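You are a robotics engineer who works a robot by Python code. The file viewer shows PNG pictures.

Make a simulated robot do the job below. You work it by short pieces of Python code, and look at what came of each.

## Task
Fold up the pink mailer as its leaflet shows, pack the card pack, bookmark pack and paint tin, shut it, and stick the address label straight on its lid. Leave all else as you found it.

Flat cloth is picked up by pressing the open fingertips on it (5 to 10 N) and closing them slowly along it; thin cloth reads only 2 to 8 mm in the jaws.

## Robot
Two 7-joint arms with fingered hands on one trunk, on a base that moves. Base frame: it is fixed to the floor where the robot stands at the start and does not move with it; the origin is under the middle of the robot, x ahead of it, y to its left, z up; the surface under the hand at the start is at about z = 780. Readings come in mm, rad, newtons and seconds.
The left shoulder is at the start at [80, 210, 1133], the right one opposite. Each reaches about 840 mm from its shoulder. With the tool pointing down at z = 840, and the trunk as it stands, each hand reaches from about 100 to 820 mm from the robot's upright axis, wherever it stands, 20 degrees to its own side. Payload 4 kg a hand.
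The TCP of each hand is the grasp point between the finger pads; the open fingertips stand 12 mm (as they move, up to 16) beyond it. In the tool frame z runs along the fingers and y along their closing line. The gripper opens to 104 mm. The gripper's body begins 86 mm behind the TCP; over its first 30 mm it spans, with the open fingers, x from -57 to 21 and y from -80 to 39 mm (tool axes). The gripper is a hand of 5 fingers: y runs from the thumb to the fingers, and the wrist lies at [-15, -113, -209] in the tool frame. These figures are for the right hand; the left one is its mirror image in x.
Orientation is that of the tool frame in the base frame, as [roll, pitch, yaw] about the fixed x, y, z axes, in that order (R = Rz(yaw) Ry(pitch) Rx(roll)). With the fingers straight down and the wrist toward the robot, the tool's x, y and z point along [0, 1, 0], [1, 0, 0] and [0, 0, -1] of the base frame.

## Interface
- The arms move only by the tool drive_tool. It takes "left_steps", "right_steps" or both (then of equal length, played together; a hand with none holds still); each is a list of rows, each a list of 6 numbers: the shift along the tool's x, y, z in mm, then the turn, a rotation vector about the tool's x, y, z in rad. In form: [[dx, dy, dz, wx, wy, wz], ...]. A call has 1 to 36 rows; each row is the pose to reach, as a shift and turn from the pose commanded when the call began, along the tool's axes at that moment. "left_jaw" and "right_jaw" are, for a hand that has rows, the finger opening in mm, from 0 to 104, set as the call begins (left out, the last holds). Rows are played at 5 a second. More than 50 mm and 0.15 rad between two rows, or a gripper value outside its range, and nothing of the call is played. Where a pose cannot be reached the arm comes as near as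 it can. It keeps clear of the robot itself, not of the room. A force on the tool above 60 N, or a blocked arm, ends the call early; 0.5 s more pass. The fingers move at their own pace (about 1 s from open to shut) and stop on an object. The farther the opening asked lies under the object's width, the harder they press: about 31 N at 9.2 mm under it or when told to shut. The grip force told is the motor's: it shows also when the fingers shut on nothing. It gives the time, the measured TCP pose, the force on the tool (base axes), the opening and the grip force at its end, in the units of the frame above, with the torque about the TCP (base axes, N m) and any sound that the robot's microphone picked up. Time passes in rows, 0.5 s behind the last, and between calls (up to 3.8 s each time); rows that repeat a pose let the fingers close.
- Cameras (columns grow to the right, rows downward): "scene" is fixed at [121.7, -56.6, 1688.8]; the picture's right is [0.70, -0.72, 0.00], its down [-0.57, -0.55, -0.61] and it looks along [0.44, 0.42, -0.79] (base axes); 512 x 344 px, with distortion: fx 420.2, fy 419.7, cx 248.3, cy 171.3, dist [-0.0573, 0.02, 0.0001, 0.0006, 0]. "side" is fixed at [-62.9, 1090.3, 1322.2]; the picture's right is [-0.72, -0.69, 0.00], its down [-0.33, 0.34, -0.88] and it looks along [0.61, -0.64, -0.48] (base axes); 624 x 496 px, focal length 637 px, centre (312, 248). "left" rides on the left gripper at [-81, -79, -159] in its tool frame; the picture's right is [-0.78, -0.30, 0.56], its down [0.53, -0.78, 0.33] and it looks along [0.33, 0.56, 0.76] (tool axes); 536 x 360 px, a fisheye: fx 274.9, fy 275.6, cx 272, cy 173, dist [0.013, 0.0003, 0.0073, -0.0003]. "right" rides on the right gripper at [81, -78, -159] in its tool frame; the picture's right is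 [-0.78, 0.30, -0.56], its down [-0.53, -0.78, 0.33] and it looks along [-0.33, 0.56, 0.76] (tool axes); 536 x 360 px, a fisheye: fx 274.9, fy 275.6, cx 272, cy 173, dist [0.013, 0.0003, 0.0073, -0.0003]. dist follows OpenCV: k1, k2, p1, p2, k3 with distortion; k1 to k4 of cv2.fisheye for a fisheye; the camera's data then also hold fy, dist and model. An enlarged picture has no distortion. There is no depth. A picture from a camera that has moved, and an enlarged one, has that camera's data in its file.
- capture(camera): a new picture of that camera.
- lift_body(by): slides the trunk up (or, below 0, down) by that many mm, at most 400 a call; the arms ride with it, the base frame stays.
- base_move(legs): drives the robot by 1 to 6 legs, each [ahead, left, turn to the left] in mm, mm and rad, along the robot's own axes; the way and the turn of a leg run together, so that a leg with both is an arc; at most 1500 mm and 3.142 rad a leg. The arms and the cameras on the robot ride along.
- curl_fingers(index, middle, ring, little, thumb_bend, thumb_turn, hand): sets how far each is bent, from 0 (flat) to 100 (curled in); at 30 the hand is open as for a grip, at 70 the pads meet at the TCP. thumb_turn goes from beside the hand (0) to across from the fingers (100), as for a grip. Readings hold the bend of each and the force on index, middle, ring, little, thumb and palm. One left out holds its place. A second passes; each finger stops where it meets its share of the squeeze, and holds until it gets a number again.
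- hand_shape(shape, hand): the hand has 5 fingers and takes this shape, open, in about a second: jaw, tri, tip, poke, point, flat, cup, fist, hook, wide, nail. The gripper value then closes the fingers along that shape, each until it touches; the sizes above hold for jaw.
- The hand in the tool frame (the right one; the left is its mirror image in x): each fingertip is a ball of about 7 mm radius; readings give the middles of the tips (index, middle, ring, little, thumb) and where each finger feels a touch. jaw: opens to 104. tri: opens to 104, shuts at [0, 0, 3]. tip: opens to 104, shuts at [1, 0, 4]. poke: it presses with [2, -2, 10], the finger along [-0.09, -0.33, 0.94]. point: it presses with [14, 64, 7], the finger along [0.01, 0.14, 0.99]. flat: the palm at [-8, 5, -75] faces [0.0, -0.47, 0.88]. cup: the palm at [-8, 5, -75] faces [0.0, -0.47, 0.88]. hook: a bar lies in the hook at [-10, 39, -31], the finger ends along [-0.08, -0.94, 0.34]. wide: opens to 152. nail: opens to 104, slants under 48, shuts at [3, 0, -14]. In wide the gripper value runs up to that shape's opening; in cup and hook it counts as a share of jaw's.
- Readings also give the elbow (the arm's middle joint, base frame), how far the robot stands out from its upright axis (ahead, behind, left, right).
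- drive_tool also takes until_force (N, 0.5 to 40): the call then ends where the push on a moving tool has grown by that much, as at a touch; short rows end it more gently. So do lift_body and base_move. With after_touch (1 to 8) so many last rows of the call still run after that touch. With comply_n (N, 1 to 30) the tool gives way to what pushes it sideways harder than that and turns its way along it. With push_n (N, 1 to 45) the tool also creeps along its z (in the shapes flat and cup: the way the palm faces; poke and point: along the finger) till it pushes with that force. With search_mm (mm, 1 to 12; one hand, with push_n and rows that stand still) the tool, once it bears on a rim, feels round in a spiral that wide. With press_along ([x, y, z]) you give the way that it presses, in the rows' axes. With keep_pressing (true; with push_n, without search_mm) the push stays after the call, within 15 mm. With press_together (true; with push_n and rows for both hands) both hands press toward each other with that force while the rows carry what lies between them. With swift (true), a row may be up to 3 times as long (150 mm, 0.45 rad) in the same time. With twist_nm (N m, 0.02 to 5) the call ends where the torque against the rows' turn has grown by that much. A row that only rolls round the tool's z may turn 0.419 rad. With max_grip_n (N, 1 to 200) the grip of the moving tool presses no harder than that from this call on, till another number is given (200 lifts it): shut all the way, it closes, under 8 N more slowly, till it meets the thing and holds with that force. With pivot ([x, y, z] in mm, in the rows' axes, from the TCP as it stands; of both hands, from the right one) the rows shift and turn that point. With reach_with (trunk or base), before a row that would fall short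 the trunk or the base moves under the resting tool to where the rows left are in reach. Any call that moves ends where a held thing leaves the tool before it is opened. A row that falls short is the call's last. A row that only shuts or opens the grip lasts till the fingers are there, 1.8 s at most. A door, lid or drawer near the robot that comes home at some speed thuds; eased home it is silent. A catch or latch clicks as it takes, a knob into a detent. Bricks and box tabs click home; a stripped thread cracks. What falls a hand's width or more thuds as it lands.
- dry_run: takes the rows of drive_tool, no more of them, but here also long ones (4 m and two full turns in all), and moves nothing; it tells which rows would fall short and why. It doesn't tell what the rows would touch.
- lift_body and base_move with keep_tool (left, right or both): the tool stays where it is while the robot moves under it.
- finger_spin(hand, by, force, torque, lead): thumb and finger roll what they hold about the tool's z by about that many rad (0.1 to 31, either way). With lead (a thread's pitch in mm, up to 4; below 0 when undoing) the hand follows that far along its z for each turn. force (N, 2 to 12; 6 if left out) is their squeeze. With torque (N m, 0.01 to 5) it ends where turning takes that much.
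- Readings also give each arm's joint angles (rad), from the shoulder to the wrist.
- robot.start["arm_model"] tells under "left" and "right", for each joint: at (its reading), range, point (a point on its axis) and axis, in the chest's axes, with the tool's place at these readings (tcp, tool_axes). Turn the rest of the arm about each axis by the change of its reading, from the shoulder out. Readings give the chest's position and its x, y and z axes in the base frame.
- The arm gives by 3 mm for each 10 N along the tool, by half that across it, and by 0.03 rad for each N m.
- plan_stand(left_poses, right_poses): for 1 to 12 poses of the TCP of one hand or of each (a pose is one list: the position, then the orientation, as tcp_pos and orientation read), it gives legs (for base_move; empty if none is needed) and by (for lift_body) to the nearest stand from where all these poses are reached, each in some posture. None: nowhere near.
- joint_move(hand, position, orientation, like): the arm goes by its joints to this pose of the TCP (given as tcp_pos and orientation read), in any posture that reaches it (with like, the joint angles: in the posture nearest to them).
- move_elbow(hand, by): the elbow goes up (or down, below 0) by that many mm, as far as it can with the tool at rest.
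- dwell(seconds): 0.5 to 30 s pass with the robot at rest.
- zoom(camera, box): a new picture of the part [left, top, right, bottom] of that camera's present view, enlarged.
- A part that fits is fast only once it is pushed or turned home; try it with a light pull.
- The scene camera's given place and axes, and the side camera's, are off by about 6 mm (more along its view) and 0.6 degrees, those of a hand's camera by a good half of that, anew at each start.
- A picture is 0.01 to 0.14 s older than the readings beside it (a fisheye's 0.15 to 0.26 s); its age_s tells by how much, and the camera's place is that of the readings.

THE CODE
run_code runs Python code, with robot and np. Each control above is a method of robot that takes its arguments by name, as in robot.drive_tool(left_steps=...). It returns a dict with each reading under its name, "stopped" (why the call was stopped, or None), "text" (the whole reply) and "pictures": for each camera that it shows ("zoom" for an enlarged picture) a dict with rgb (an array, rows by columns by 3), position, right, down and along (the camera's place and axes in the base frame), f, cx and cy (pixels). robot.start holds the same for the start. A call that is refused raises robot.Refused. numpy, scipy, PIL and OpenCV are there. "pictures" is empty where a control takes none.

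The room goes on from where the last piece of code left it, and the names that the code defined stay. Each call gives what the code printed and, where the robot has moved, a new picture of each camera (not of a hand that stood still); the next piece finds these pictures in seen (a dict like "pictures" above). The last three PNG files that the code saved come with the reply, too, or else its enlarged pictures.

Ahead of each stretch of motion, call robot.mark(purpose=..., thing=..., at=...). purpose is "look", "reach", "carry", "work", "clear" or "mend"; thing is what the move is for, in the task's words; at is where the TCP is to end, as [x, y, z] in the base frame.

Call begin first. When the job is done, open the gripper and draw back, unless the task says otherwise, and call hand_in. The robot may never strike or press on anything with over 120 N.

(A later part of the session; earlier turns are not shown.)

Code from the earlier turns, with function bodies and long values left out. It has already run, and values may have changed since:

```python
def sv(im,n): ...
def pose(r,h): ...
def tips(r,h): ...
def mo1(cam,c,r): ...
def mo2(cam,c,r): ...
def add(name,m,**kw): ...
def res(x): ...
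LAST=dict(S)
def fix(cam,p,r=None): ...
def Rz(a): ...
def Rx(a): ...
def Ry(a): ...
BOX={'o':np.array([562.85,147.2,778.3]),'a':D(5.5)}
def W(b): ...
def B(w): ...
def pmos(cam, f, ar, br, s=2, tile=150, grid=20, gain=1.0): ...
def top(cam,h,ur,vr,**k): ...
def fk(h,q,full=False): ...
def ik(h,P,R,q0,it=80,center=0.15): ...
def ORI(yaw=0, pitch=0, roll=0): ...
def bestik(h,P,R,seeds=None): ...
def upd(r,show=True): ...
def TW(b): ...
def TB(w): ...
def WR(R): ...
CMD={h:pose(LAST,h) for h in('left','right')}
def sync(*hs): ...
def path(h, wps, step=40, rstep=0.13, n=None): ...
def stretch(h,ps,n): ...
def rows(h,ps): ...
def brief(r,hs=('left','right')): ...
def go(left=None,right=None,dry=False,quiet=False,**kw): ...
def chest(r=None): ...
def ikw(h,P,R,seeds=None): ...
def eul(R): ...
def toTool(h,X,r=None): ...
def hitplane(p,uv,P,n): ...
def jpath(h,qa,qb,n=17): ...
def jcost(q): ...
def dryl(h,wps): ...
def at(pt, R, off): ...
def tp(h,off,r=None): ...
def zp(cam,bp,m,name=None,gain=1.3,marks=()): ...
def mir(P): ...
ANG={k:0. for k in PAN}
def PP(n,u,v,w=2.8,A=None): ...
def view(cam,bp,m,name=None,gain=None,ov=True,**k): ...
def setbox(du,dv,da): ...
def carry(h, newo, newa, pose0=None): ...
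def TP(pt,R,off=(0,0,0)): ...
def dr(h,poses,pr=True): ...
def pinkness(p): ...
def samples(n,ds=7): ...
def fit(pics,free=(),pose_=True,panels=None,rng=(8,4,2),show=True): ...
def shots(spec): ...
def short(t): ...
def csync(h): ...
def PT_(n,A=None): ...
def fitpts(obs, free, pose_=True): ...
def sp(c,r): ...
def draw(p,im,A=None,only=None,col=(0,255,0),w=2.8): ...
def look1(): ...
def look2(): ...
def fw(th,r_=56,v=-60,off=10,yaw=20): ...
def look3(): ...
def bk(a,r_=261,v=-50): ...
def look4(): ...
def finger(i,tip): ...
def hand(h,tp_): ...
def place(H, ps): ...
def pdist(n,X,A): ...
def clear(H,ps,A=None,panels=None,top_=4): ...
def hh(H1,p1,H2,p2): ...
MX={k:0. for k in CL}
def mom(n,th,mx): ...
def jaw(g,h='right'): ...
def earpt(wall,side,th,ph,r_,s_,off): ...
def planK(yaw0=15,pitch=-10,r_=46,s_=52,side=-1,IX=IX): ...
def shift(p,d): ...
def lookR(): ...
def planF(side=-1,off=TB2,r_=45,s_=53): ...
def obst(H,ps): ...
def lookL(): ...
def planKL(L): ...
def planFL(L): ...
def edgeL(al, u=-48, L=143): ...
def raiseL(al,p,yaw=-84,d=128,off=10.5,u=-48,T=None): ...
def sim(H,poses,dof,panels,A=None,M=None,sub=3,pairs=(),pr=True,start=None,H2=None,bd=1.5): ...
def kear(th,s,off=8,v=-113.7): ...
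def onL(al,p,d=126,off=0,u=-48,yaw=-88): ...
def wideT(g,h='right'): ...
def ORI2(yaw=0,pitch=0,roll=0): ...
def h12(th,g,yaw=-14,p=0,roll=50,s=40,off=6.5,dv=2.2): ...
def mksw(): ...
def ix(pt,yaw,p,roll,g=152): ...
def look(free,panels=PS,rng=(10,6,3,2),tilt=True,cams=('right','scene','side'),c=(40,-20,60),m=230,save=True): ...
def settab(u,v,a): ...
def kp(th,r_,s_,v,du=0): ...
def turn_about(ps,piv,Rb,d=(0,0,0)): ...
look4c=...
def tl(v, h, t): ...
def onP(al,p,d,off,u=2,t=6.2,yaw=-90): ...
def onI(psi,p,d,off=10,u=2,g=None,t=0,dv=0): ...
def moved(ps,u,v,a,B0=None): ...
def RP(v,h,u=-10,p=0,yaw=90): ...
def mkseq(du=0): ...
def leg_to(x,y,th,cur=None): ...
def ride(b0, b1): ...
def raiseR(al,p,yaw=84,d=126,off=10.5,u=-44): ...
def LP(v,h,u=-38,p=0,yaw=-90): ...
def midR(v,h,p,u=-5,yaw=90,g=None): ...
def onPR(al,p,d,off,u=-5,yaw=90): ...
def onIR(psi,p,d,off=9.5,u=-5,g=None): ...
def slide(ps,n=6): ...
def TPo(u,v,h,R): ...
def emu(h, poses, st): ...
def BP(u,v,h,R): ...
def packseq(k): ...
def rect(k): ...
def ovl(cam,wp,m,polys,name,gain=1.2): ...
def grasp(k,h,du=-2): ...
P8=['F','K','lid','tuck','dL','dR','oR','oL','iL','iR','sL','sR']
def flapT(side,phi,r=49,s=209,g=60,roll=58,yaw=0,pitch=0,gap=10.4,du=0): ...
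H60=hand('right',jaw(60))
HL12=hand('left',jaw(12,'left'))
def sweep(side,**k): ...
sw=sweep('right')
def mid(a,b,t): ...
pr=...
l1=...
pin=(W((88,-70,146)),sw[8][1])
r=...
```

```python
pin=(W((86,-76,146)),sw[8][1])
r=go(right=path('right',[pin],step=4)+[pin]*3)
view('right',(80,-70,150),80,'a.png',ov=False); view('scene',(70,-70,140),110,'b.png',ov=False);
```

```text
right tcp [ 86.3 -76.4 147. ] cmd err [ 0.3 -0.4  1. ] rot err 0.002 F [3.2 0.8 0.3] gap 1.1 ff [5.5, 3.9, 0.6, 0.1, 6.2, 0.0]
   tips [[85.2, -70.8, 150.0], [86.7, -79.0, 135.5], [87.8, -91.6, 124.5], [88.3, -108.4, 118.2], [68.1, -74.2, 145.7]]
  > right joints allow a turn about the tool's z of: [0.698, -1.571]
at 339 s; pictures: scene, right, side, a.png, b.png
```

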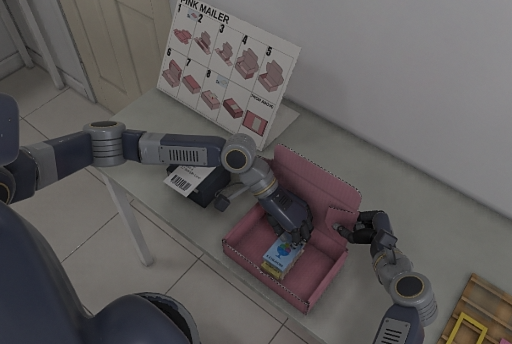

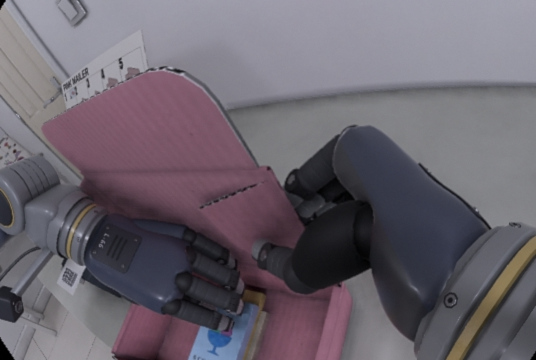

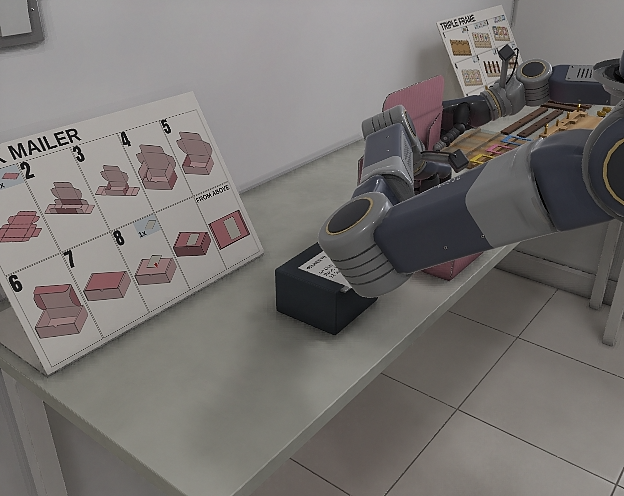

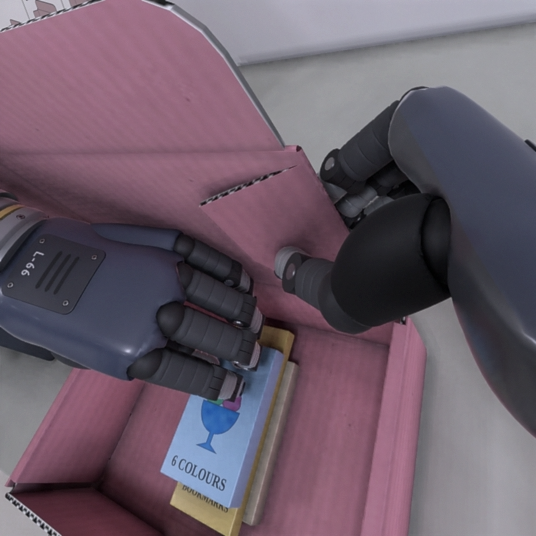

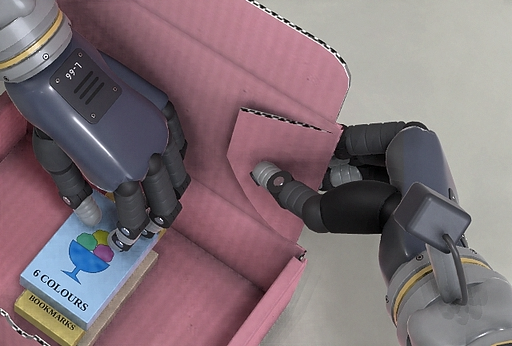

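```python
ANG['dR']=88; MX['dR']=175; ANG['lid']=1; ANG['K']=85.2
def tuckP(tau,lid,pitch,roll,v=-48,a=49,off=(0,0,3)):
    A=dict(ANG,tuck=tau,lid=lid); return at(PP('tuck',288.7+a,v,1.4,A),ORI2(0,pitch,roll),np.array(off,float)),A
TS=[(0,1,0),(10,4,14),(25,4,28),(45,1,42),(65,-2,54),(85,-5,65),(105,-7,75)]
H3=hand('right',jaw(3)); HLh=hand('left',LAST['left_fingertips']); pLh=pose(LAST,'left')
for roll,v in((25,-55),(38,-48),(48,-40)):
    tk=[tuckP(*t,roll,v) for t in TS]
    print(roll,short(dr('right',[(W((80,-160,200)),tk[0][0][1]),shift(tk[0][0],(0,-30,40))]+[t[0] for t in tk],False)))
    print('  ',[(clear(H3,p,A,['dR','lid','oR','F'],1)[0],hh(H3,p,HLh,pLh)[0]) for p,A in tk[3:]])
    p,A=tk[-1]; print('  wrist',B(p[0]+p[1]@np.array([-15,-113,-209.])).round(),'tuck vs left',min(clear(HLh,pLh,A,['tuck'],1)[0] for p,A in tk))
```

```text
25 ok
   [((32.6, 'lid', 'ring3'), 94.3), ((31.2, 'lid', 'ring3'), 83.2), ((25.1, 'dR', 'lit3'), 71.7), ((10.9, 'dR', 'lit3'), 60.5)]
  wrist [-148. -158.  148.] tuck vs left (-18.6, 'tuck', 'flange')
38 ok
   [((27.2, 'lid', 'ring3'), 91.0), ((25.7, 'lid', 'ring3'), 79.6), ((22.4, 'dR', 'lit3'), 67.4), ((12.1, 'dR', 'lit3'), 55.4)]
  wrist [-121. -190.  141.] tuck vs left (-18.6, 'tuck', 'flange')
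48 ok
   [((20.9, 'lid', 'lit3'), 87.4), ((19.0, 'lid', 'lit3'), 75.7), ((17.2, 'lid', 'lit3'), 62.7), ((15.7, 'lid', 'lit3'), 49.9)]
  wrist [ -94. -208.  134.] tuck vs left (-18.6, 'tuck', 'flange')
at 339 s; pictures: scene, side
```

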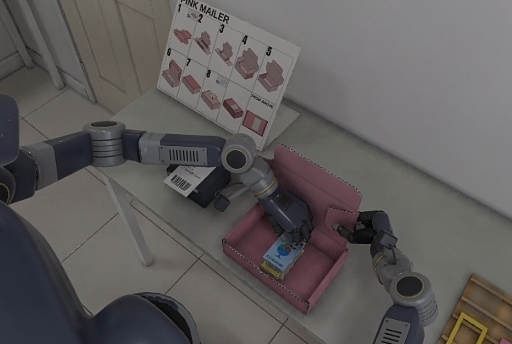

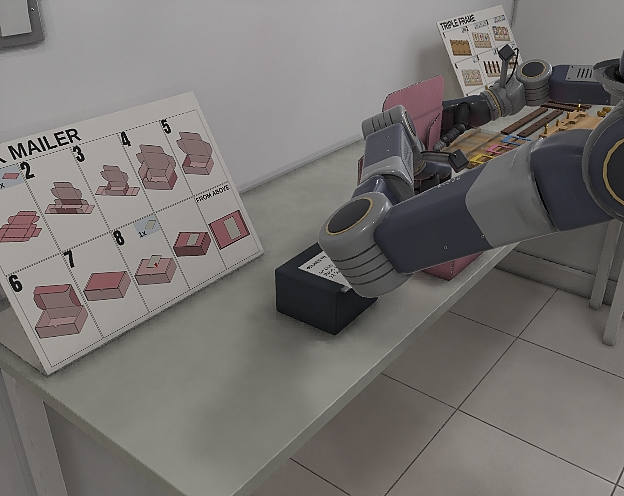

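```python
tk=[tuckP(*t,40,-46) for t in TS]
th=np.array(LAST['left_fingertips'])[4]
cL=CMD['left']; piv=cL[0]+cL[1]@th
for pit in (22,26):
    Rn=WR(ORI(-88,pit)); hl=(piv+Rz(BOX['a'])@[0,1.5,0]-Rn@th,Rn); real=(hl[0]+(pLh[0]-cL[0]),Rn)
    print(pit,min(clear(HLh,real,A,['tuck'],1)[0] for p,A in tk),clear(HLh,real,panels=P8,top_=3),obst(HLh,real),min(hh(H3,p,HLh,real) for p,A in tk),short(dr('left',[hl],False)))
R58=sw[8][1]; Rt=tk[0][0][1]
r1=path('right',[(W((90,-80,146)),R58),(W((90,-85,146)),R58),(W((87,-93,146)),R58),(W((83,-103,146)),R58),(W((80,-114,146)),R58),(W((80,-128,150)),R58)])
c0=CMD['right']; CMD['right']=r1[-1]
r2=path('right',[(W((84,-137,185)),R58),(W((93,-128,232)),mid(R58,Rt,.4)),(W((98,-85,272)),mid(R58,Rt,.8)),(W((99,-58,272)),Rt),tk[0][0]],step=40)
CMD['right']=c0
for p in r1[-2:]+r2: print(B(p[0]).round(),clear(H60,p,panels=P8,top_=2))
dr('right',r1+r2+[t[0] for t in tk])
```

```text
22 (9.1, 'tuck', 'flange') [(-1.9, 'dL', 'wrist'), (6.9, 'lid', 'lit3'), (7.6, 'K', 'lit3')] (73.9, 'disp', 'wrist') (68.4, 'th3', 'mid1') ok
26 (18.3, 'tuck', 'flange') [(0.5, 'dL', 'wrist'), (7.1, 'lid', 'lit3'), (8.2, 'K', 'lit3')] (59.0, 'disp', 'wrist') (72.7, 'th3', 'ring1') ok
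[  80. -114.  146.] [(-6.2, 'dR', 'th3'), (22.3, 'lid', 'idx3')]
[  80. -128.  150.] [(7.7, 'dR', 'th3'), (26.1, 'lid', 'idx3')]
[  84. -137.  185.] [(16.8, 'dR', 'th3'), (32.5, 'lid', 'idx3')]
[  88. -132.  208.] [(14.4, 'dR', 'th3'), (32.2, 'lid', 'idx3')]
[  93. -128.  232.] [(26.0, 'dR', 'th3'), (32.7, 'lid', 'th3')]
[  95. -106.  252.] [(24.4, 'tuck', 'th3'), (37.6, 'lid', 'th3')]
[ 98. -85. 272.] [(23.1, 'tuck', 'th3'), (50.8, 'lid', 'ring3')]
[ 99. -58. 272.] [(22.0, 'tuck', 'th3'), (52.1, 'lid', 'th3')]
[ 93. -48. 266.] [(27.5, 'tuck', 'idx3'), (43.9, 'lid', 'lit3')]
every row is in reach
at 339 s; pictures: scene, side
```

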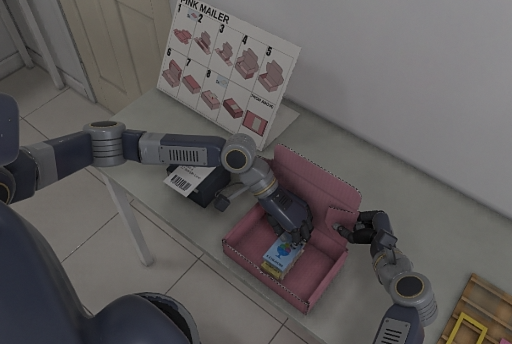

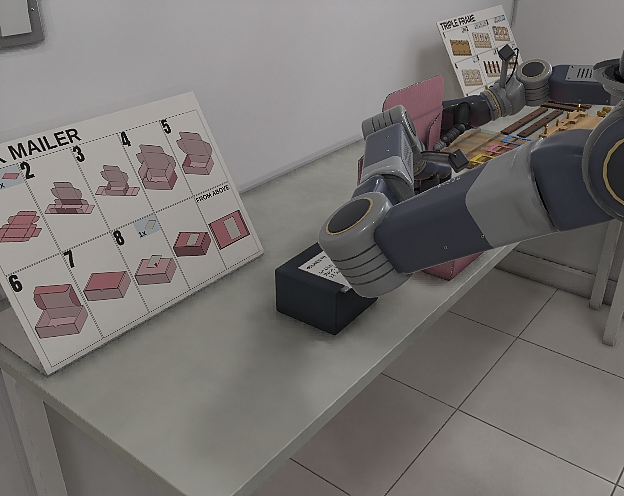

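```python
hl=[]
for pit in np.linspace(10,23,8)[1:]:
    Rn=WR(ORI(-88,pit)); hl.append((piv+Rz(BOX['a'])@[0,1.5*(pit-10)/13,0]-Rn@th,Rn))
robot.mark(purpose='clear',thing='pink mailer, right dust flap',at=r1[-1][0].round().tolist())
r=go(right=r1,right_jaw=60)
if not r['stopped']:
    robot.mark(purpose='reach',thing='pink mailer, tuck flap',at=r2[-1][0].round().tolist())
    r=go(left=hl,right=r2)
    look4c(['lid','dR','K','tuck'],panels=['F','K','lid','tuck','dL','dR','oR','oL'],c=(60,-30,160))
```

```text
right tcp [  80.1 -127.7  150.4] cmd err [0.1 0.3 0.4] rot err 0.003 F [-0.7  0.5 -0.3] gap 61.7 ff [0.1, 0.0, 0.0, 0.0, 0.0, 0.1]
   tips [[117.3, -121.0, 153.6], [117.2, -130.4, 139.3], [118.4, -143.0, 127.2], [118.7, -160.8, 120.9], [40.1, -125.3, 149.3]]
  > right joints allow a turn about the tool's z of: [0.873, -1.396]
left tcp [24.1 10.7 57.2] cmd err [ 1.3 -0.7  9.1] rot err 0.008 F [-0.8  0.6 15.9] gap 14.1 ff [0.0, 0.1, 0.0, 0.0, 15.7, 0.0]
   tips [[18.1, -3.6, 58.6], [35.8, -2.2, 59.6], [51.0, -1.2, 63.0], [67.7, 2.3, 74.5], [23.8, 20.7, 50.7]]
right tcp [ 93.5 -46.6 265.7] cmd err [ 0.4  1.3 -0.5] rot err 0.004 F [0.3 0.1 0.8] gap 60.5 ff [0.1, 0.0, 0.0, 0.1, 0.0, 0.0]
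   tips [[130.7, -39.2, 266.8], [130.6, -52.5, 256.1], [131.9, -68.2, 248.5], [132.3, -87.1, 247.9], [55.4, -45.0, 263.8]]
  > left joints allow a turn about the tool's z of: [1.92, -3.142]
  > right joints allow a turn about the tool's z of: [0.0, -2.094]
box in TAB [-79.4  41.2] -0.43 deg {'lid': np.float64(-1.0), 'dR': np.float64(88.9), 'K': np.float64(85.6), 'tuck': np.float64(2.4)} inliers 339 of 531
at 343 s; pictures: scene, right, left, side, a.png, b.png, c.png
```

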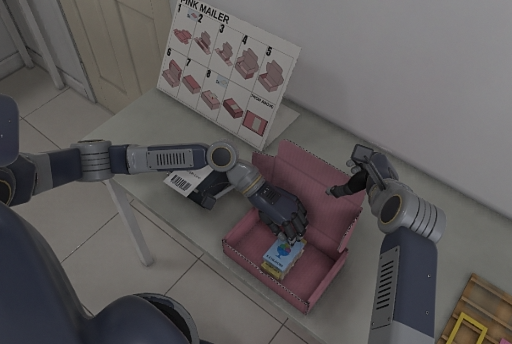

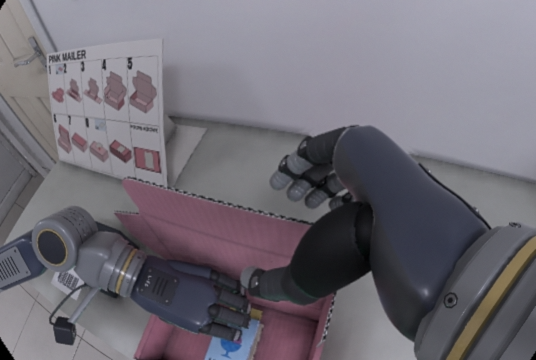

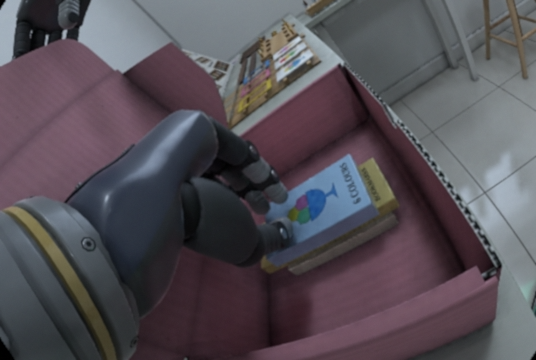

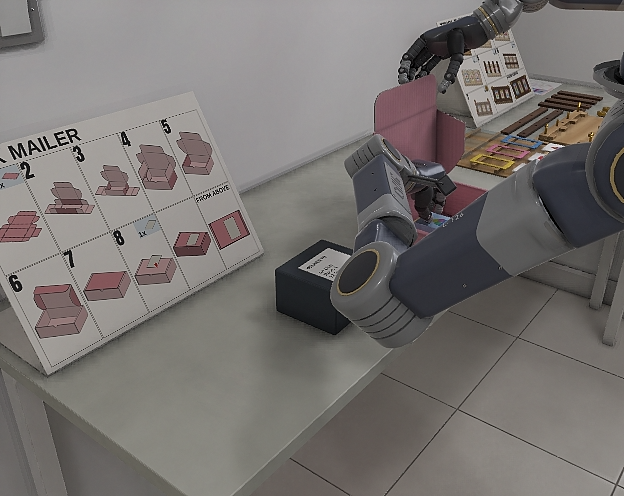

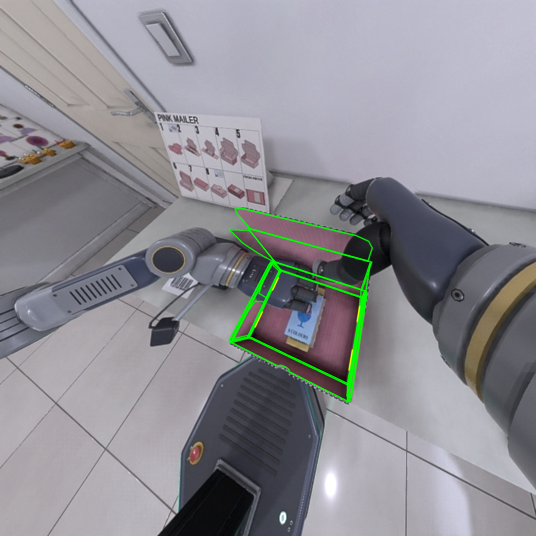

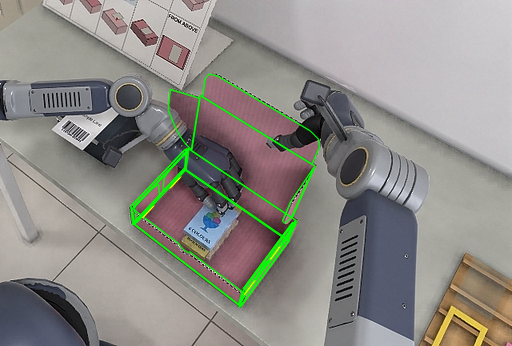

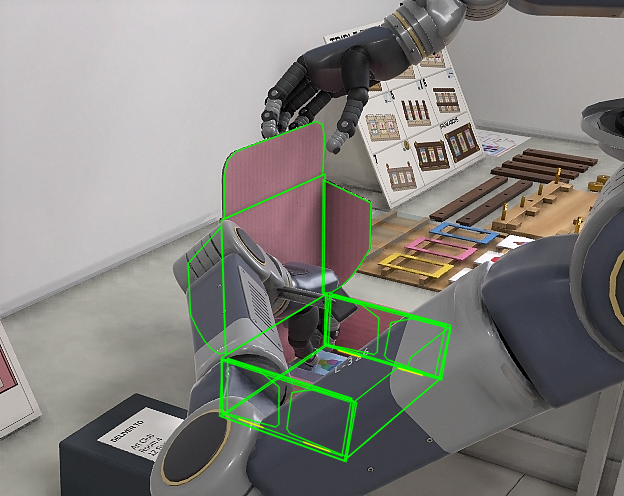

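```python
print('elbows',B(np.array(LAST['left_elbow'])).round(),B(np.array(LAST['right_elbow'])).round())
TS=[(0,0.5,0),(10,3,14),(25,3,28),(45,0,42),(65,-3,54),(85,-6,65),(105,-8,75)]
tk=[tuckP(*t,40,-46,48) for t in TS]
print([B(t[0][0]).round(1).tolist() for t in tk])
robot.mark(purpose='work',thing='pink mailer, tuck flap',at=tk[-1][0][0].round().tolist())
r=go(right=[tk[0][0]]*4,right_jaw=0,max_grip_n=18)
if not r['stopped'] and r['right_finger_gap']<4 and r['right_finger forces'][4]>8:
    r=go(right=path('right',[t[0] for t in tk[1:4]],step=8,rstep=0.09))
    print('left F',LAST['left_contact_force'])
    ANG['tuck']=42
    look4c(['lid','K','tuck'],panels=['F','K','lid','tuck','dL','dR','oR','oL'],c=(60,-30,160))
```

```text
elbows [-146.  441.  167.] [-295. -325.  422.]
[[92.9, -47.9, 265.3], [75.5, -47.9, 265.0], [63.0, -47.9, 261.4], [58.1, -47.9, 253.1], [56.1, -47.9, 241.3], [57.7, -47.9, 226.7], [60.8, -47.9, 210.4]]
right tcp [ 92.4 -46.8 265.3] cmd err [-0.5  1.1  0. ] rot err 0.004 F [-0.1 -0.3 -0.1] gap 31.1 ff [0.1, 0.0, 0.0, 0.1, 0.0, 0.0]
   tips [[112.8, -39.7, 267.0], [112.9, -52.9, 255.2], [113.8, -67.7, 248.2], [117.5, -87.1, 246.8], [67.6, -43.5, 263.2]]
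  > right joints allow a turn about the tool's z of: [0.0, -2.094]
at 344 s; pictures: scene, right, side
```

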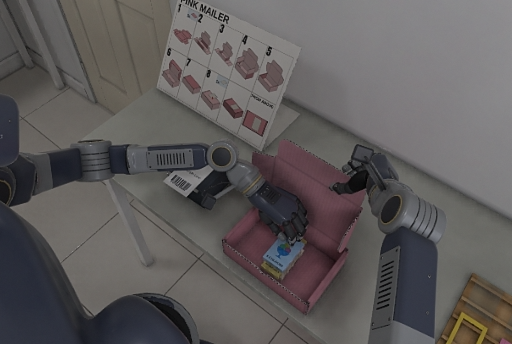

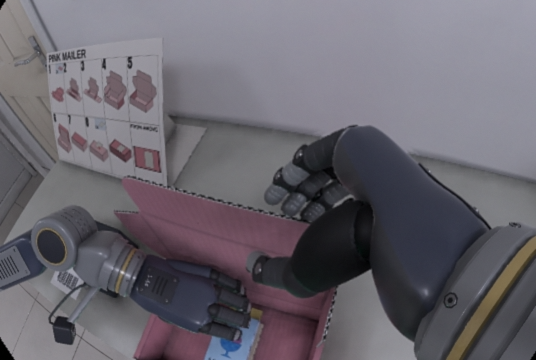

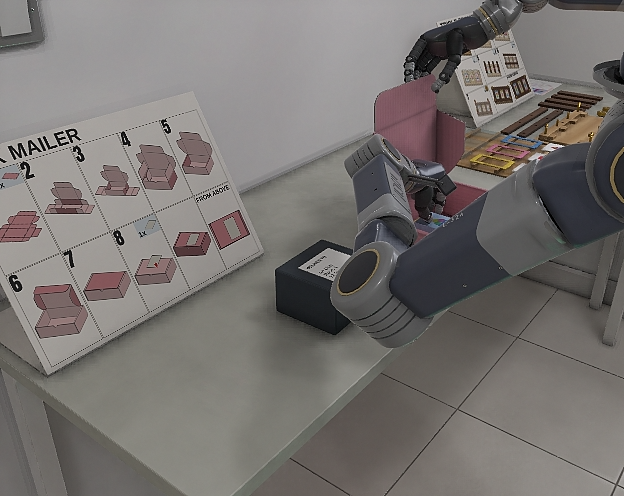

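```python
r=go(right=[tk[0][0]],right_jaw=0)
if not r['stopped'] and r['right_finger_gap']<4 and r['right_finger forces'][4]>8:
    r=go(right=path('right',[t[0] for t in tk[1:4]],step=8,rstep=0.09))
    print('left F',LAST['left_contact_force'])
    ANG['tuck']=42
    look4c(['lid','K','tuck'],panels=['F','K','lid','tuck','dL','dR','oR','oL'],c=(60,-30,160))
```

```text
right tcp [ 93.8 -47.  266.1] cmd err [1.  0.9 0.8] rot err 0.005 F [ 0.5 -1.3 -0.1] gap 0.0 ff [8.8, 3.8, 3.2, 1.6, 16.9, 0.0]
   tips [[98.2, -42.6, 264.9], [98.8, -53.5, 257.3], [96.7, -67.9, 247.7], [96.4, -87.7, 247.4], [84.0, -44.3, 263.9]]
  > right joints allow a turn about the tool's z of: [0.0, -2.094]
right tcp [ 57.1 -49.1 259.9] cmd err [-1.  -1.2  6.8] rot err 0.007 F [ 0.2 -0.7 11.4] gap 0.0 ff [16.7, 4.5, 1.9, 0.7, 18.1, 0.0]
   tips [[61.9, -41.1, 265.7], [66.6, -55.5, 255.5], [69.8, -70.1, 247.7], [70.8, -90.9, 247.6], [51.6, -45.6, 256.5]]
  > right joints allow a turn about the tool's z of: [0.0, -3.142]
left F [-1.7, -2.9, 17.2]
box in TAB [-80.2  41.4] -0.17 deg {'lid': np.float64(2.9), 'K': np.float64(87.2), 'tuck': np.float64(23.2)} inliers 241 of 401
at 348 s; pictures: scene, right, side, a.png, b.png, c.png
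```

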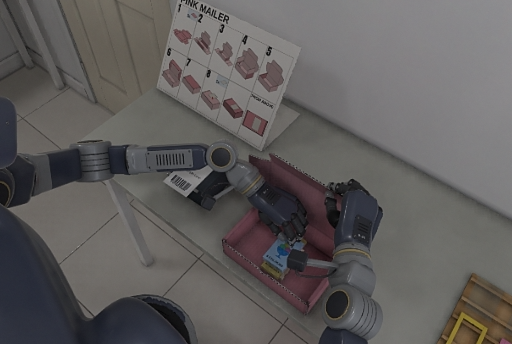

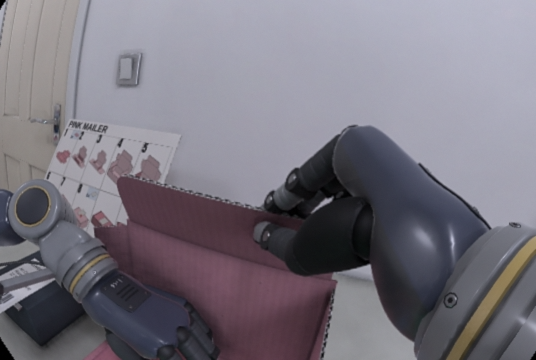

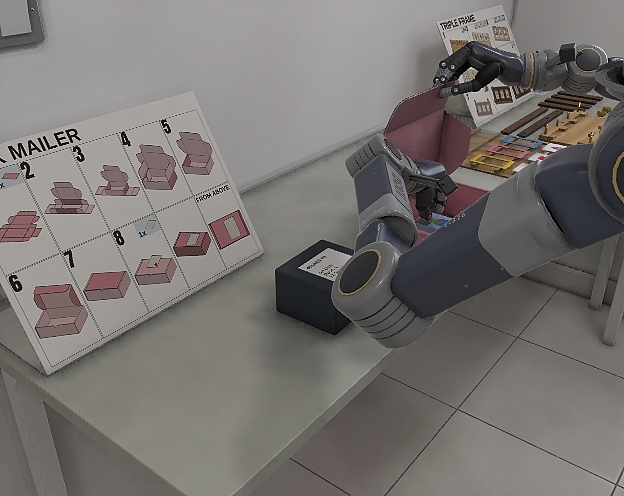

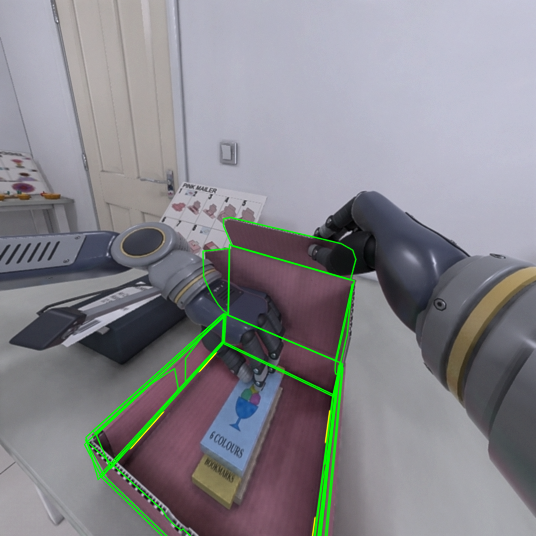

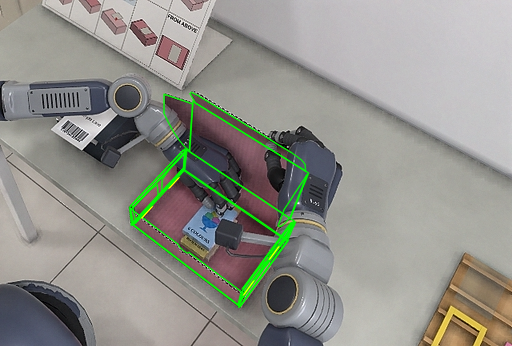

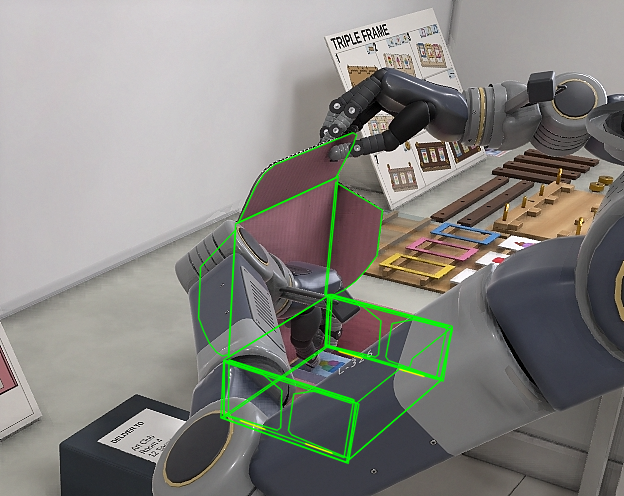

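```python
r=go(right=path('right',[t[0] for t in tk[4:]],step=7,rstep=0.08))
print('left F',LAST['left_contact_force'])
ANG['tuck']=98; ANG['lid']=-6; ANG['K']=85
look4c(['lid','K','tuck'],panels=['F','K','lid','tuck','dL','dR','oR','oL'],c=(60,-30,160))
```

```text
right tcp [ 60.  -48.7 215.2] cmd err [-1.4 -0.3  4.8] rot err 0.024 F [-0.  -0.2 10. ] gap 0.0 ff [5.8, 4.9, 8.5, 6.8, 15.9, 0.1]
   tips [[59.2, -40.4, 217.2], [71.2, -54.8, 217.6], [80.8, -70.0, 217.0], [80.7, -90.3, 217.4], [61.3, -48.7, 204.5]]
  > right joints allow a turn about the tool's z of: [1.396, -2.443]
left F [0.6, -2.3, 15.8]
box in TAB [-80.2  40.7] -0.30 deg {'lid': np.float64(-8.4), 'K': np.float64(85.6), 'tuck': np.float64(104.5)} inliers 230 of 484
at 350 s; pictures: scene, right, side, a.png, b.png, c.png
```

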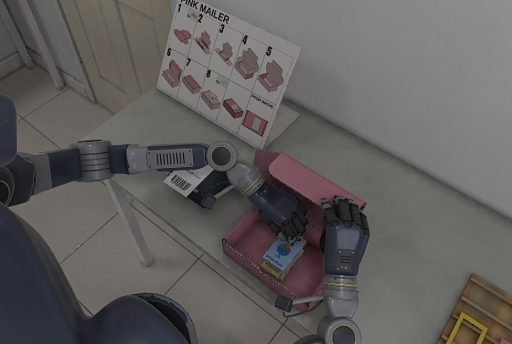

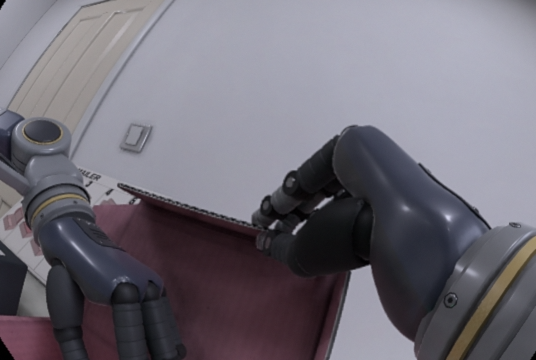

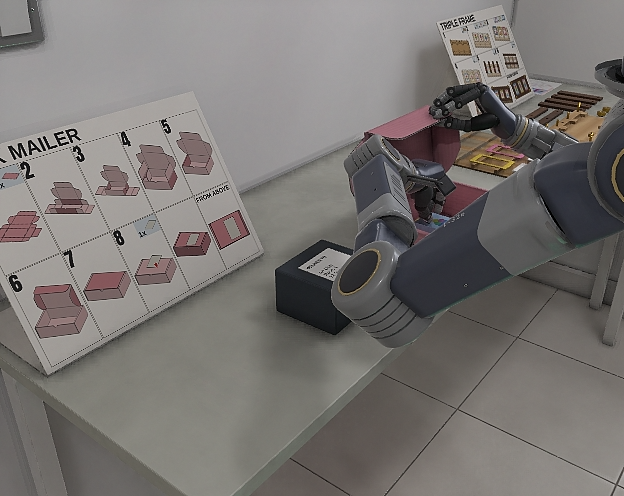

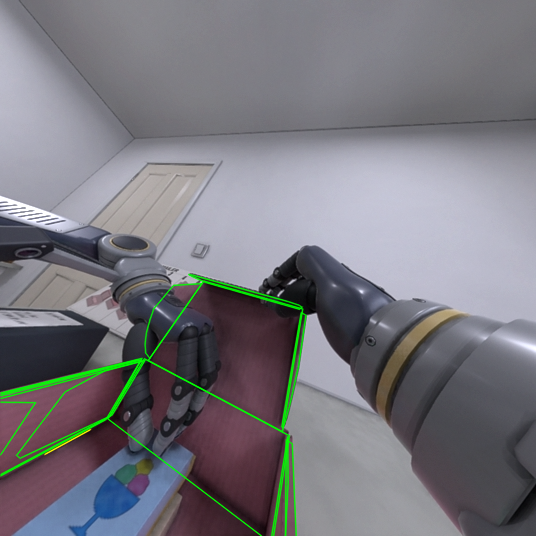

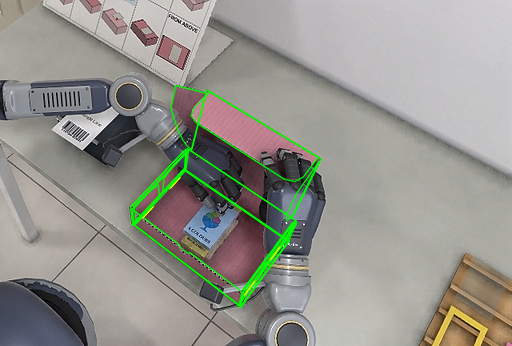

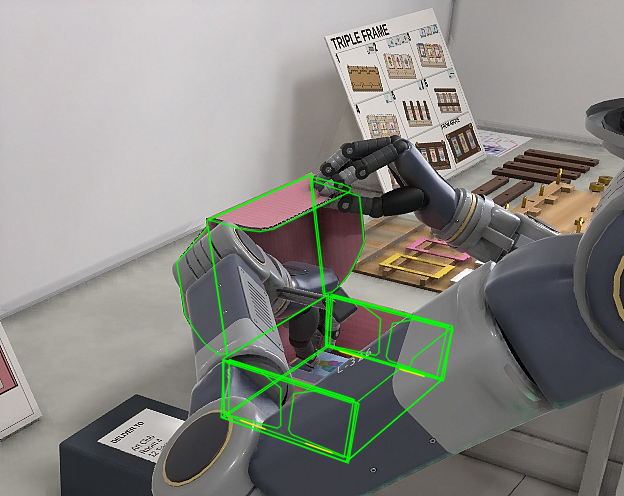

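```python
ANG.update(tuck=53,lid=0.5,K=85.5,dR=89); MX['tuck']=105
HR12=hand('right',jaw(12)); swL=sweep('left'); HL60=hand('left',jaw(60,'left'))
res=[]
for yaw in (10,20,30,40,50):
  for pit in (-20,-14,-8,0):
    for roll in (-10,0,10):
      R=ORI(yaw,pit,roll); T=jaw(12)@R.T; i=T[:,2].argmin()
      for uc in (20,26,32):
        p=BP(uc-T[i,0],-4-T[i,1],50.7-T[i,2],R)
        cl=clear(HR12,p,panels=['lid'],top_=1)[0]; Al=dict(ANG,lid=5); c5=clear(HR12,p,Al,panels=['lid'],top_=1)[0]
        co=clear(HR12,p,Al,panels=['dR','tuck','K','F','sR'],top_=1)[0]
        if cl[0]>2 and c5[0]<2 and co[0]>8: res.append((yaw,pit,roll,uc,i,cl,c5,co,hh(HR12,p,HL60,swL[-1])[0],clear(HR12,p,dict(ANG,dL=150),['dL'],1)[0][0],np.round(T[:,2]-T[i,2]).tolist()))
for x in res: print(x)
```

```text
(10, -8, 0, 32, np.int64(1), (3.2, 'lid', 'ring1'), (1.8, 'lid', 'ring1'), (10.2, 'K', 'ring2'), 35.7, 21.2, [0.0, 0.0, 4.0, 16.0, 5.0])
(30, -14, -10, 20, np.int64(0), (2.9, 'lid', 'lit1'), (0.6, 'lid', 'lit1'), (12.1, 'tuck', 'flange'), 34.1, 19.9, [0.0, 3.0, 9.0, 23.0, 8.0])
(40, -8, -10, 20, np.int64(0), (4.3, 'lid', 'lit1'), (1.8, 'lid', 'lit1'), (13.0, 'K', 'lit2'), 42.9, 29.1, [0.0, 3.0, 9.0, 24.0, 5.0])
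(40, -8, 0, 26, np.int64(1), (3.3, 'lid', 'lit1'), (1.3, 'lid', 'lit1'), (8.2, 'tuck', 'wrist'), 38.4, 24.5, [0.0, 0.0, 4.0, 16.0, 5.0])
(40, 0, -10, 26, np.int64(0), (3.8, 'lid', 'lit1'), (1.0, 'lid', 'lit1'), (12.1, 'K', 'lit3'), 50.1, 36.5, [0.0, 3.0, 9.0, 24.0, 2.0])
(40, 0, 0, 32, np.int64(1), (2.5, 'lid', 'lit1'), (0.2, 'lid', 'lit1'), (8.7, 'K', 'lit2'), 46.0, 32.2, [0.0, 0.0, 4.0, 16.0, 1.0])
(50, -8, -10, 20, np.int64(0), (2.8, 'lid', 'lit1'), (0.3, 'lid', 'lit1'), (10.6, 'K', 'lit2'), 45.3, 32.3, [0.0, 3.0, 9.0, 24.0, 5.0])
at 350 s; pictures: none, as the robot has not moved
```

```python
Rh=ORI(40,-8,-10); T=jaw(12)@Rh.T
def holdR(dh,du=0): return BP(21+du-T[0,0],-2-T[0,1],50.7+dh-T[0,2],Rh)
def zb(p,d): return (p[0]-p[1][:,2]*d,p[1])
t80=tuckP(82,-4,64,40,-46,50)[0]; t70=tuckP(70,-2,56,40,-46,54)[0]
ra=path('right',[tk[5][0],t70,zb(t70,22),zb(t70,45)],step=22,rstep=0.14)
cR,cL=CMD['right'],CMD['left']; CMD['right']=ra[-1]
rb=path('right',[(W((-8,-55,200)),mid(t70[1],WR(Rh),.35)),(W((-18,-35,145)),mid(t70[1],WR(Rh),.7)),holdR(36,-14),holdR(12,-3),holdR(4)+(8,),holdR(-3)+(3.5,),holdR(-8)+(2.5,)],step=35,rstep=0.14)
CMD['right']=cR
Ra,Rb_=cL[1],swL[0][1]
la=path('left',[(W((21,12,62)),Ra),(W((14,25,88)),Ra),(W((4,70,118)),mid(Ra,Rb_,.1)),(W((0,140,135)),mid(Ra,Rb_,.25))],step=38,rstep=0.14)
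CMD['left']=la[-1]
lb=path('left',[(W((25,205,140)),mid(Ra,Rb_,.5)),(W((70,218,140)),mid(Ra,Rb_,.68)),(W((118,212,137)),mid(Ra,Rb_,.85)),(W((147,188,131)),mid(Ra,Rb_,.97)),shift(swL[0],(5,0,0))],step=30,rstep=0.14)
CMD['left']=cL
print(len(ra),len(rb),len(la),len(lb))
n1=max(len(ra),len(la)); n2=max(len(rb),len(lb))
RA=stretch('right',ra,n1); LA=stretch('left',la,n1)
CMD['right'],CMD['left']=ra[-1],la[-1]; RB=stretch('right',rb,n2); LB=stretch('left',lb,n2); CMD['right'],CMD['left']=cR,cL
H36=hand('right',jaw(36))
for i,(p,q) in enumerate(zip(RA+RB,LA+LB)):
    Hr=H36 if i<n1+2 else HR12; Hl=HL12 if i<n1 else HL60
    print(i,B(p[0]).round(),clear(Hr,p,panels=P8,top_=1),'|',B(q[0]).round(),clear(Hl,q,panels=P8,top_=1),obst(Hl,q),hh(Hr,p,Hl,q)[0])
go(left=LA+LB,right=RA+RB,dry=True);
dr('left',la+lb[-3:]+swL)
```

```text
7 18 6 12
0 [ 60. -48. 219.] [(-3.3, 'tuck', 'idx3')] | [21. 12. 60.] [(0.9, 'dL', 'wrist')] (70.6, 'disp', 'wrist') 65.1
1 [ 58. -48. 227.] [(2.6, 'tuck', 'idx3')] | [16. 21. 81.] [(13.3, 'lid', 'lit3')] (88.4, 'disp', 'wrist') 64.2
2 [ 52. -48. 233.] [(4.1, 'tuck', 'idx3')] | [11. 38. 97.] [(18.3, 'lid', 'lit2')] (99.2, 'disp', 'wrist') 71.5
3 [ 46. -48. 240.] [(5.4, 'tuck', 'idx3')] | [  7.  57. 109.] [(21.2, 'lid', 'lit1')] (106.3, 'label', 'wrist') 84.2
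4 [ 32. -62. 249.] [(4.7, 'tuck', 'mid3')] | [  3.  80. 120.] [(22.3, 'lid', 'lit1')] (105.5, 'disp', 'flange') 116.6
5 [ 25. -69. 254.] [(4.5, 'tuck', 'mid3')] | [  2. 110. 128.] [(21.1, 'dL', 'lit1')] (100.7, 'disp', 'th2') 153.8
6 [ 18. -77. 259.] [(9.3, 'tuck', 'mid3')] | [ -0. 140. 135.] [(20.6, 'dL', 'lit1')] (83.1, 'disp', 'th2') 193.0
7 [ 11. -71. 244.] [(-3.6, 'tuck', 'ring3')] | [  6. 154. 136.] [(8.1, 'dL', 'lit1')] (56.0, 'disp', 'th3') 188.6
8 [  5. -66. 230.] [(-2.8, 'tuck', 'ring3')] | [ 11. 169. 137.] [(3.3, 'dL', 'lit2')] (49.6, 'disp', 'th3') 195.6
9 [ -2. -60. 215.] [(10.2, 'tuck', 'ring2')] | [ 17. 183. 138.] [(8.2, 'dL', 'ring3')] (44.0, 'disp', 'th3') 201.6
10 [ -8. -55. 200.] [(14.2, 'tuck', 'ring1')] | [ 22. 198. 139.] [(16.7, 'dL', 'mid2')] (40.6, 'disp', 'th3') 208.7
11 [-11. -50. 186.] [(16.5, 'dR', 'lit3')] | [ 30. 206. 140.] [(19.2, 'dL', 'mid2')] (40.3, 'disp', 'th3') 212.7
12 [-13. -45. 172.] [(21.9, 'dR', 'lit3')] | [ 40. 209. 140.] [(20.0, 'dL', 'idx3')] (40.9, 'disp', 'th3') 212.7
13 [-15. -40. 159.] [(28.5, 'dR', 'lit3')] | [ 50. 212. 140.] [(17.4, 'dL', 'idx3')] (41.7, 'disp', 'th3') 212.4
14 [-18. -35. 145.] [(35.4, 'dR', 'lit3')] | [ 60. 215. 140.] [(20.4, 'dL', 'idx3')] (42.6, 'disp', 'th3') 212.3
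15 [-12. -28. 128.] [(34.5, 'tuck', 'palm')] | [ 70. 218. 140.] [(27.1, 'dL', 'idx3')] (43.6, 'disp', 'th3') 204.9
16 [ -6. -21. 110.] [(30.8, 'lid', 'lit1')] | [ 86. 216. 139.] [(37.0, 'dL', 'idx3')] (45.0, 'disp', 'th3') 199.2
17 [  1. -14.  93.] [(19.8, 'lid', 'lit1')] | [102. 214. 138.] [(50.1, 'dL', 'th3')] (47.1, 'disp', 'th3') 184.3
18 [ 12. -14.  69.] [(7.1, 'lid', 'lit1')] | [118. 212. 137.] [(42.8, 'dL', 'th3')] (37.5, 'leaflet', 'ring1') 177.7
19 [ 13. -14.  65.] [(5.3, 'lid', 'lit1')] | [128. 204. 135.] [(33.1, 'dL', 'th3')] (29.5, 'leaflet', 'ring1') 170.5
20 [ 15. -14.  61.] [(3.6, 'lid', 'lit1')] | [137. 196. 133.] [(26.0, 'dL', 'th3')] (21.7, 'leaflet', 'ring1') 163.9
21 [ 15. -14.  58.] [(3.3, 'lid', 'lit1')] | [147. 188. 131.] [(23.5, 'dL', 'th3')] (14.2, 'leaflet', 'ring1') 158.9
22 [ 15. -14.  54.] [(3.1, 'lid', 'lit1')] | [147. 177. 131.] [(16.5, 'dL', 'th3')] (16.5, 'leaflet', 'ring1') 148.4
23 [ 15. -14.  52.] [(2.9, 'lid', 'lit1')] | [146. 166. 130.] [(10.5, 'dL', 'th3')] (22.2, 'leaflet', 'ring1') 138.1
24 [ 15. -14.  49.] [(2.7, 'lid', 'lit1')] | [146. 155. 130.] [(4.8, 'dL', 'th2')] (26.7, 'leaflet', 'lit1') 128.1
25 rows: every row is in reach
left fingertips at the last pose, as now bent (base frame): [[624.0, 342.0, 911.0], [623.0, 352.0, 898.0], [623.0, 363.0, 886.0], [623.0, 381.0, 878.0], [597.0, 343.0, 908.0]]
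right fingertips at the last pose, as now bent (base frame): [[491.0, 172.0, 822.0], [506.0, 162.0, 825.0], [519.0, 151.0, 830.0], [530.0, 143.0, 845.0], [489.0, 159.0, 826.0]]
every row is in reach
at 350 s; pictures: scene, side
```

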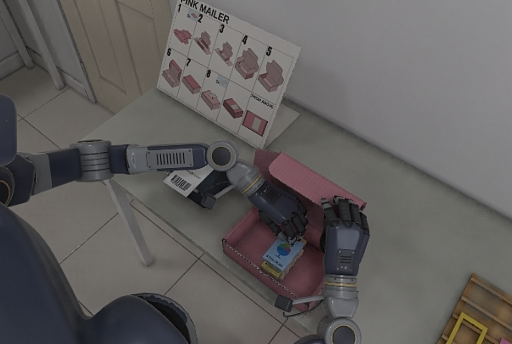

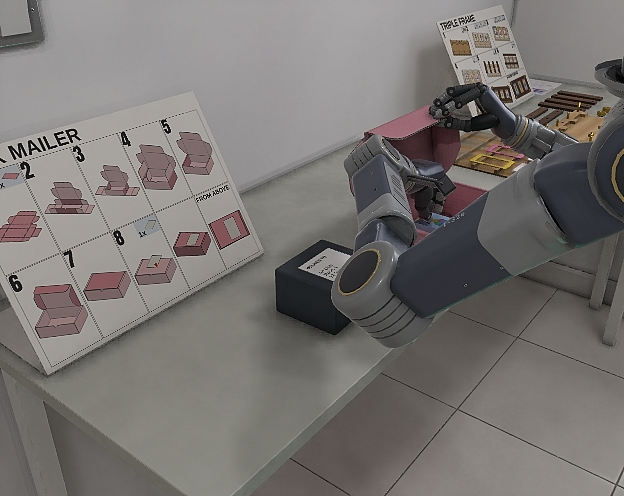

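```python
t72=tuckP(72,-3,58,40,-46,56)[0]
ra=path('right',[tk[5][0],t72,shift(zb(t72,18),(-6,0,-2)),shift(zb(t72,36),(-20,8,-10))],step=22,rstep=0.14)
CMD['right']=ra[-1]
rb=path('right',[(W((-20,-55,200)),mid(t72[1],WR(Rh),.3)),(W((-22,-35,145)),mid(t72[1],WR(Rh),.68)),holdR(36,-14),holdR(12,-4),holdR(3,-1)+(9,),holdR(-5,-1)+(4,),holdR(-10.5,-1)+(3,)],step=35,rstep=0.14)
CMD['right']=cR
la=[cL]*3+path('left',[(W((21,12,60)),Ra),(W((14,25,88)),Ra),(W((2,62,114)),mid(Ra,Rb_,.08))],step=45,rstep=0.14)
CMD['left']=la[-1]
lb=path('left',[(W((-10,140,135)),mid(Ra,Rb_,.25)),(W((12,203,140)),mid(Ra,Rb_,.5)),(W((68,216,140)),mid(Ra,Rb_,.7)),(W((114,205,137)),mid(Ra,Rb_,.88)),(W((141,182,131)),mid(Ra,Rb_,.98)),shift(swL[0],(4,0,0))],step=30,rstep=0.14)
CMD['left']=cL
n1=max(len(ra),len(la)); n2=max(len(rb),len(lb)); print(len(ra),len(la),len(rb),len(lb))
RA=stretch('right',ra,n1); LA=stretch('left',la,n1)
CMD['right'],CMD['left']=ra[-1],la[-1]; RB=stretch('right',rb,n2); LB=stretch('left',lb,n2); CMD['right'],CMD['left']=cR,cL
out=[]
for i,(p,q) in enumerate(zip(RA+RB,LA+LB)):
    Hr=H36 if i<n1+2 else HR12; Hl=HL12 if i<n1 else HL60
    out.append((clear(Hr,p,panels=P8,top_=1)[0][:2],clear(Hl,q,panels=P8,top_=1)[0][:2],obst(Hl,q)[0],hh(Hr,p,Hl,q)[0])); print(i,out[-1])
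t=go(left=LA+LB,right=RA+RB,dry=True)['text']
ok=t.startswith('every') and min(o[0][0] for o in out[n1:n1+9])>6 and min(o[1][0] for o in out[n1:-2])>8 and min(o[2] for o in out)>15
print(ok)
if ok:
    robot.mark(purpose='clear',thing='pink mailer, tuck flap',at=RA[-1][0].round().tolist())
    r=go(left=LA,right=RA,right_jaw=36)
    ANG['tuck']=54
    look4c(['lid','K','tuck'],panels=['F','K','lid','tuck','dL','dR','oR','oL'],c=(60,-30,160))
```

```text
6 7 18 15
0 ((-4.2, 'tuck'), (-3.1, 'dL'), 59.2, 71.3)
1 ((0.9, 'tuck'), (-3.1, 'dL'), 59.2, 75.6)
2 ((4.1, 'tuck'), (-3.1, 'dL'), 59.2, 81.9)
3 ((1.9, 'tuck'), (1.1, 'dL'), 70.5, 82.6)
4 ((-3.2, 'tuck'), (15.8, 'lid'), 95.1, 82.4)
5 ((-7.2, 'tuck'), (21.2, 'lid'), 102.2, 92.2)
6 ((2.4, 'tuck'), (25.8, 'lid'), 108.9, 103.4)
7 ((7.6, 'tuck'), (20.2, 'sL'), 100.1, 107.9)
8 ((15.1, 'tuck'), (25.1, 'lid'), 83.9, 119.9)
9 ((24.1, 'dR'), (25.8, 'dL'), 70.5, 131.0)
10 ((22.1, 'dR'), (22.5, 'dL'), 60.9, 142.4)
11 ((25.1, 'dR'), (14.9, 'dL'), 52.4, 154.3)
12 ((30.6, 'dR'), (19.2, 'dL'), 45.1, 165.6)
13 ((36.4, 'dR'), (25.0, 'dL'), 40.7, 177.4)
14 ((37.9, 'tuck'), (22.2, 'dL'), 41.0, 176.8)
15 ((38.2, 'tuck'), (20.0, 'dL'), 42.1, 175.9)
16 ((29.3, 'lid'), (19.0, 'dL'), 43.4, 176.1)
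17 ((19.8, 'lid'), (26.5, 'dL'), 44.8, 171.9)
18 ((8.1, 'lid'), (33.8, 'dL'), 46.9, 172.5)
19 ((6.3, 'lid'), (44.1, 'dL'), 49.5, 171.7)
20 ((4.5, 'lid'), (37.8, 'dL'), 47.0, 168.3)
21 ((4.2, 'lid'), (27.4, 'dL'), 37.1, 162.6)
22 ((3.9, 'lid'), (17.4, 'dL'), 27.9, 155.5)
23 ((3.7, 'lid'), (12.6, 'dL'), 21.2, 146.9)
24 ((3.6, 'lid'), (3.9, 'dL'), 27.6, 128.2)
25 rows: every row is in reach
left fingertips at the last pose, as now bent (base frame): [[623.0, 342.0, 911.0], [622.0, 352.0, 898.0], [622.0, 363.0, 886.0], [622.0, 381.0, 878.0], [596.0, 343.0, 908.0]]
right fingertips at the last pose, as now bent (base frame): [[490.0, 172.0, 820.0], [505.0, 162.0, 822.0], [518.0, 151.0, 827.0], [529.0, 143.0, 843.0], [488.0, 158.0, 824.0]]
True
left tcp [  2.3  62.6 114.8] cmd err [0.3 0.6 0.8] rot err 0.008 F [-0.5 -0.4 -0.4] gap 11.7 ff [0.1, 0.0, 0.0, 0.0, 0.0, 0.0]
   tips [[-2.3, 47.8, 117.1], [15.3, 50.9, 116.6], [30.5, 53.3, 118.8], [47.4, 59.4, 128.7], [-0.0, 73.8, 106.1]]
right tcp [  4.3 -63.5 244.1] cmd err [ 1.3 -0.4  0. ] rot err 0.005 F [0.6 0.3 0.2] gap 36.6 ff [0.0, 0.0, 0.6, 0.1, 0.1, 0.0]
   tips [[17.0, -56.4, 265.3], [26.8, -69.6, 260.2], [33.4, -84.2, 257.6], [34.8, -104.7, 258.5], [-7.9, -61.4, 220.6]]
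  > left joints allow a turn about the tool's z of: [2.443, -3.316]
  > right joints allow a turn about the tool's z of: [2.793, -2.967]
box in TAB [-79.8  41.1] -0.49 deg {'lid': np.float64(4.9), 'K': np.float64(85.3), 'tuck': np.float64(54.8)} inliers 285 of 486
at 352 s; pictures: scene, right, left, side, a.png, b.png, c.png
```

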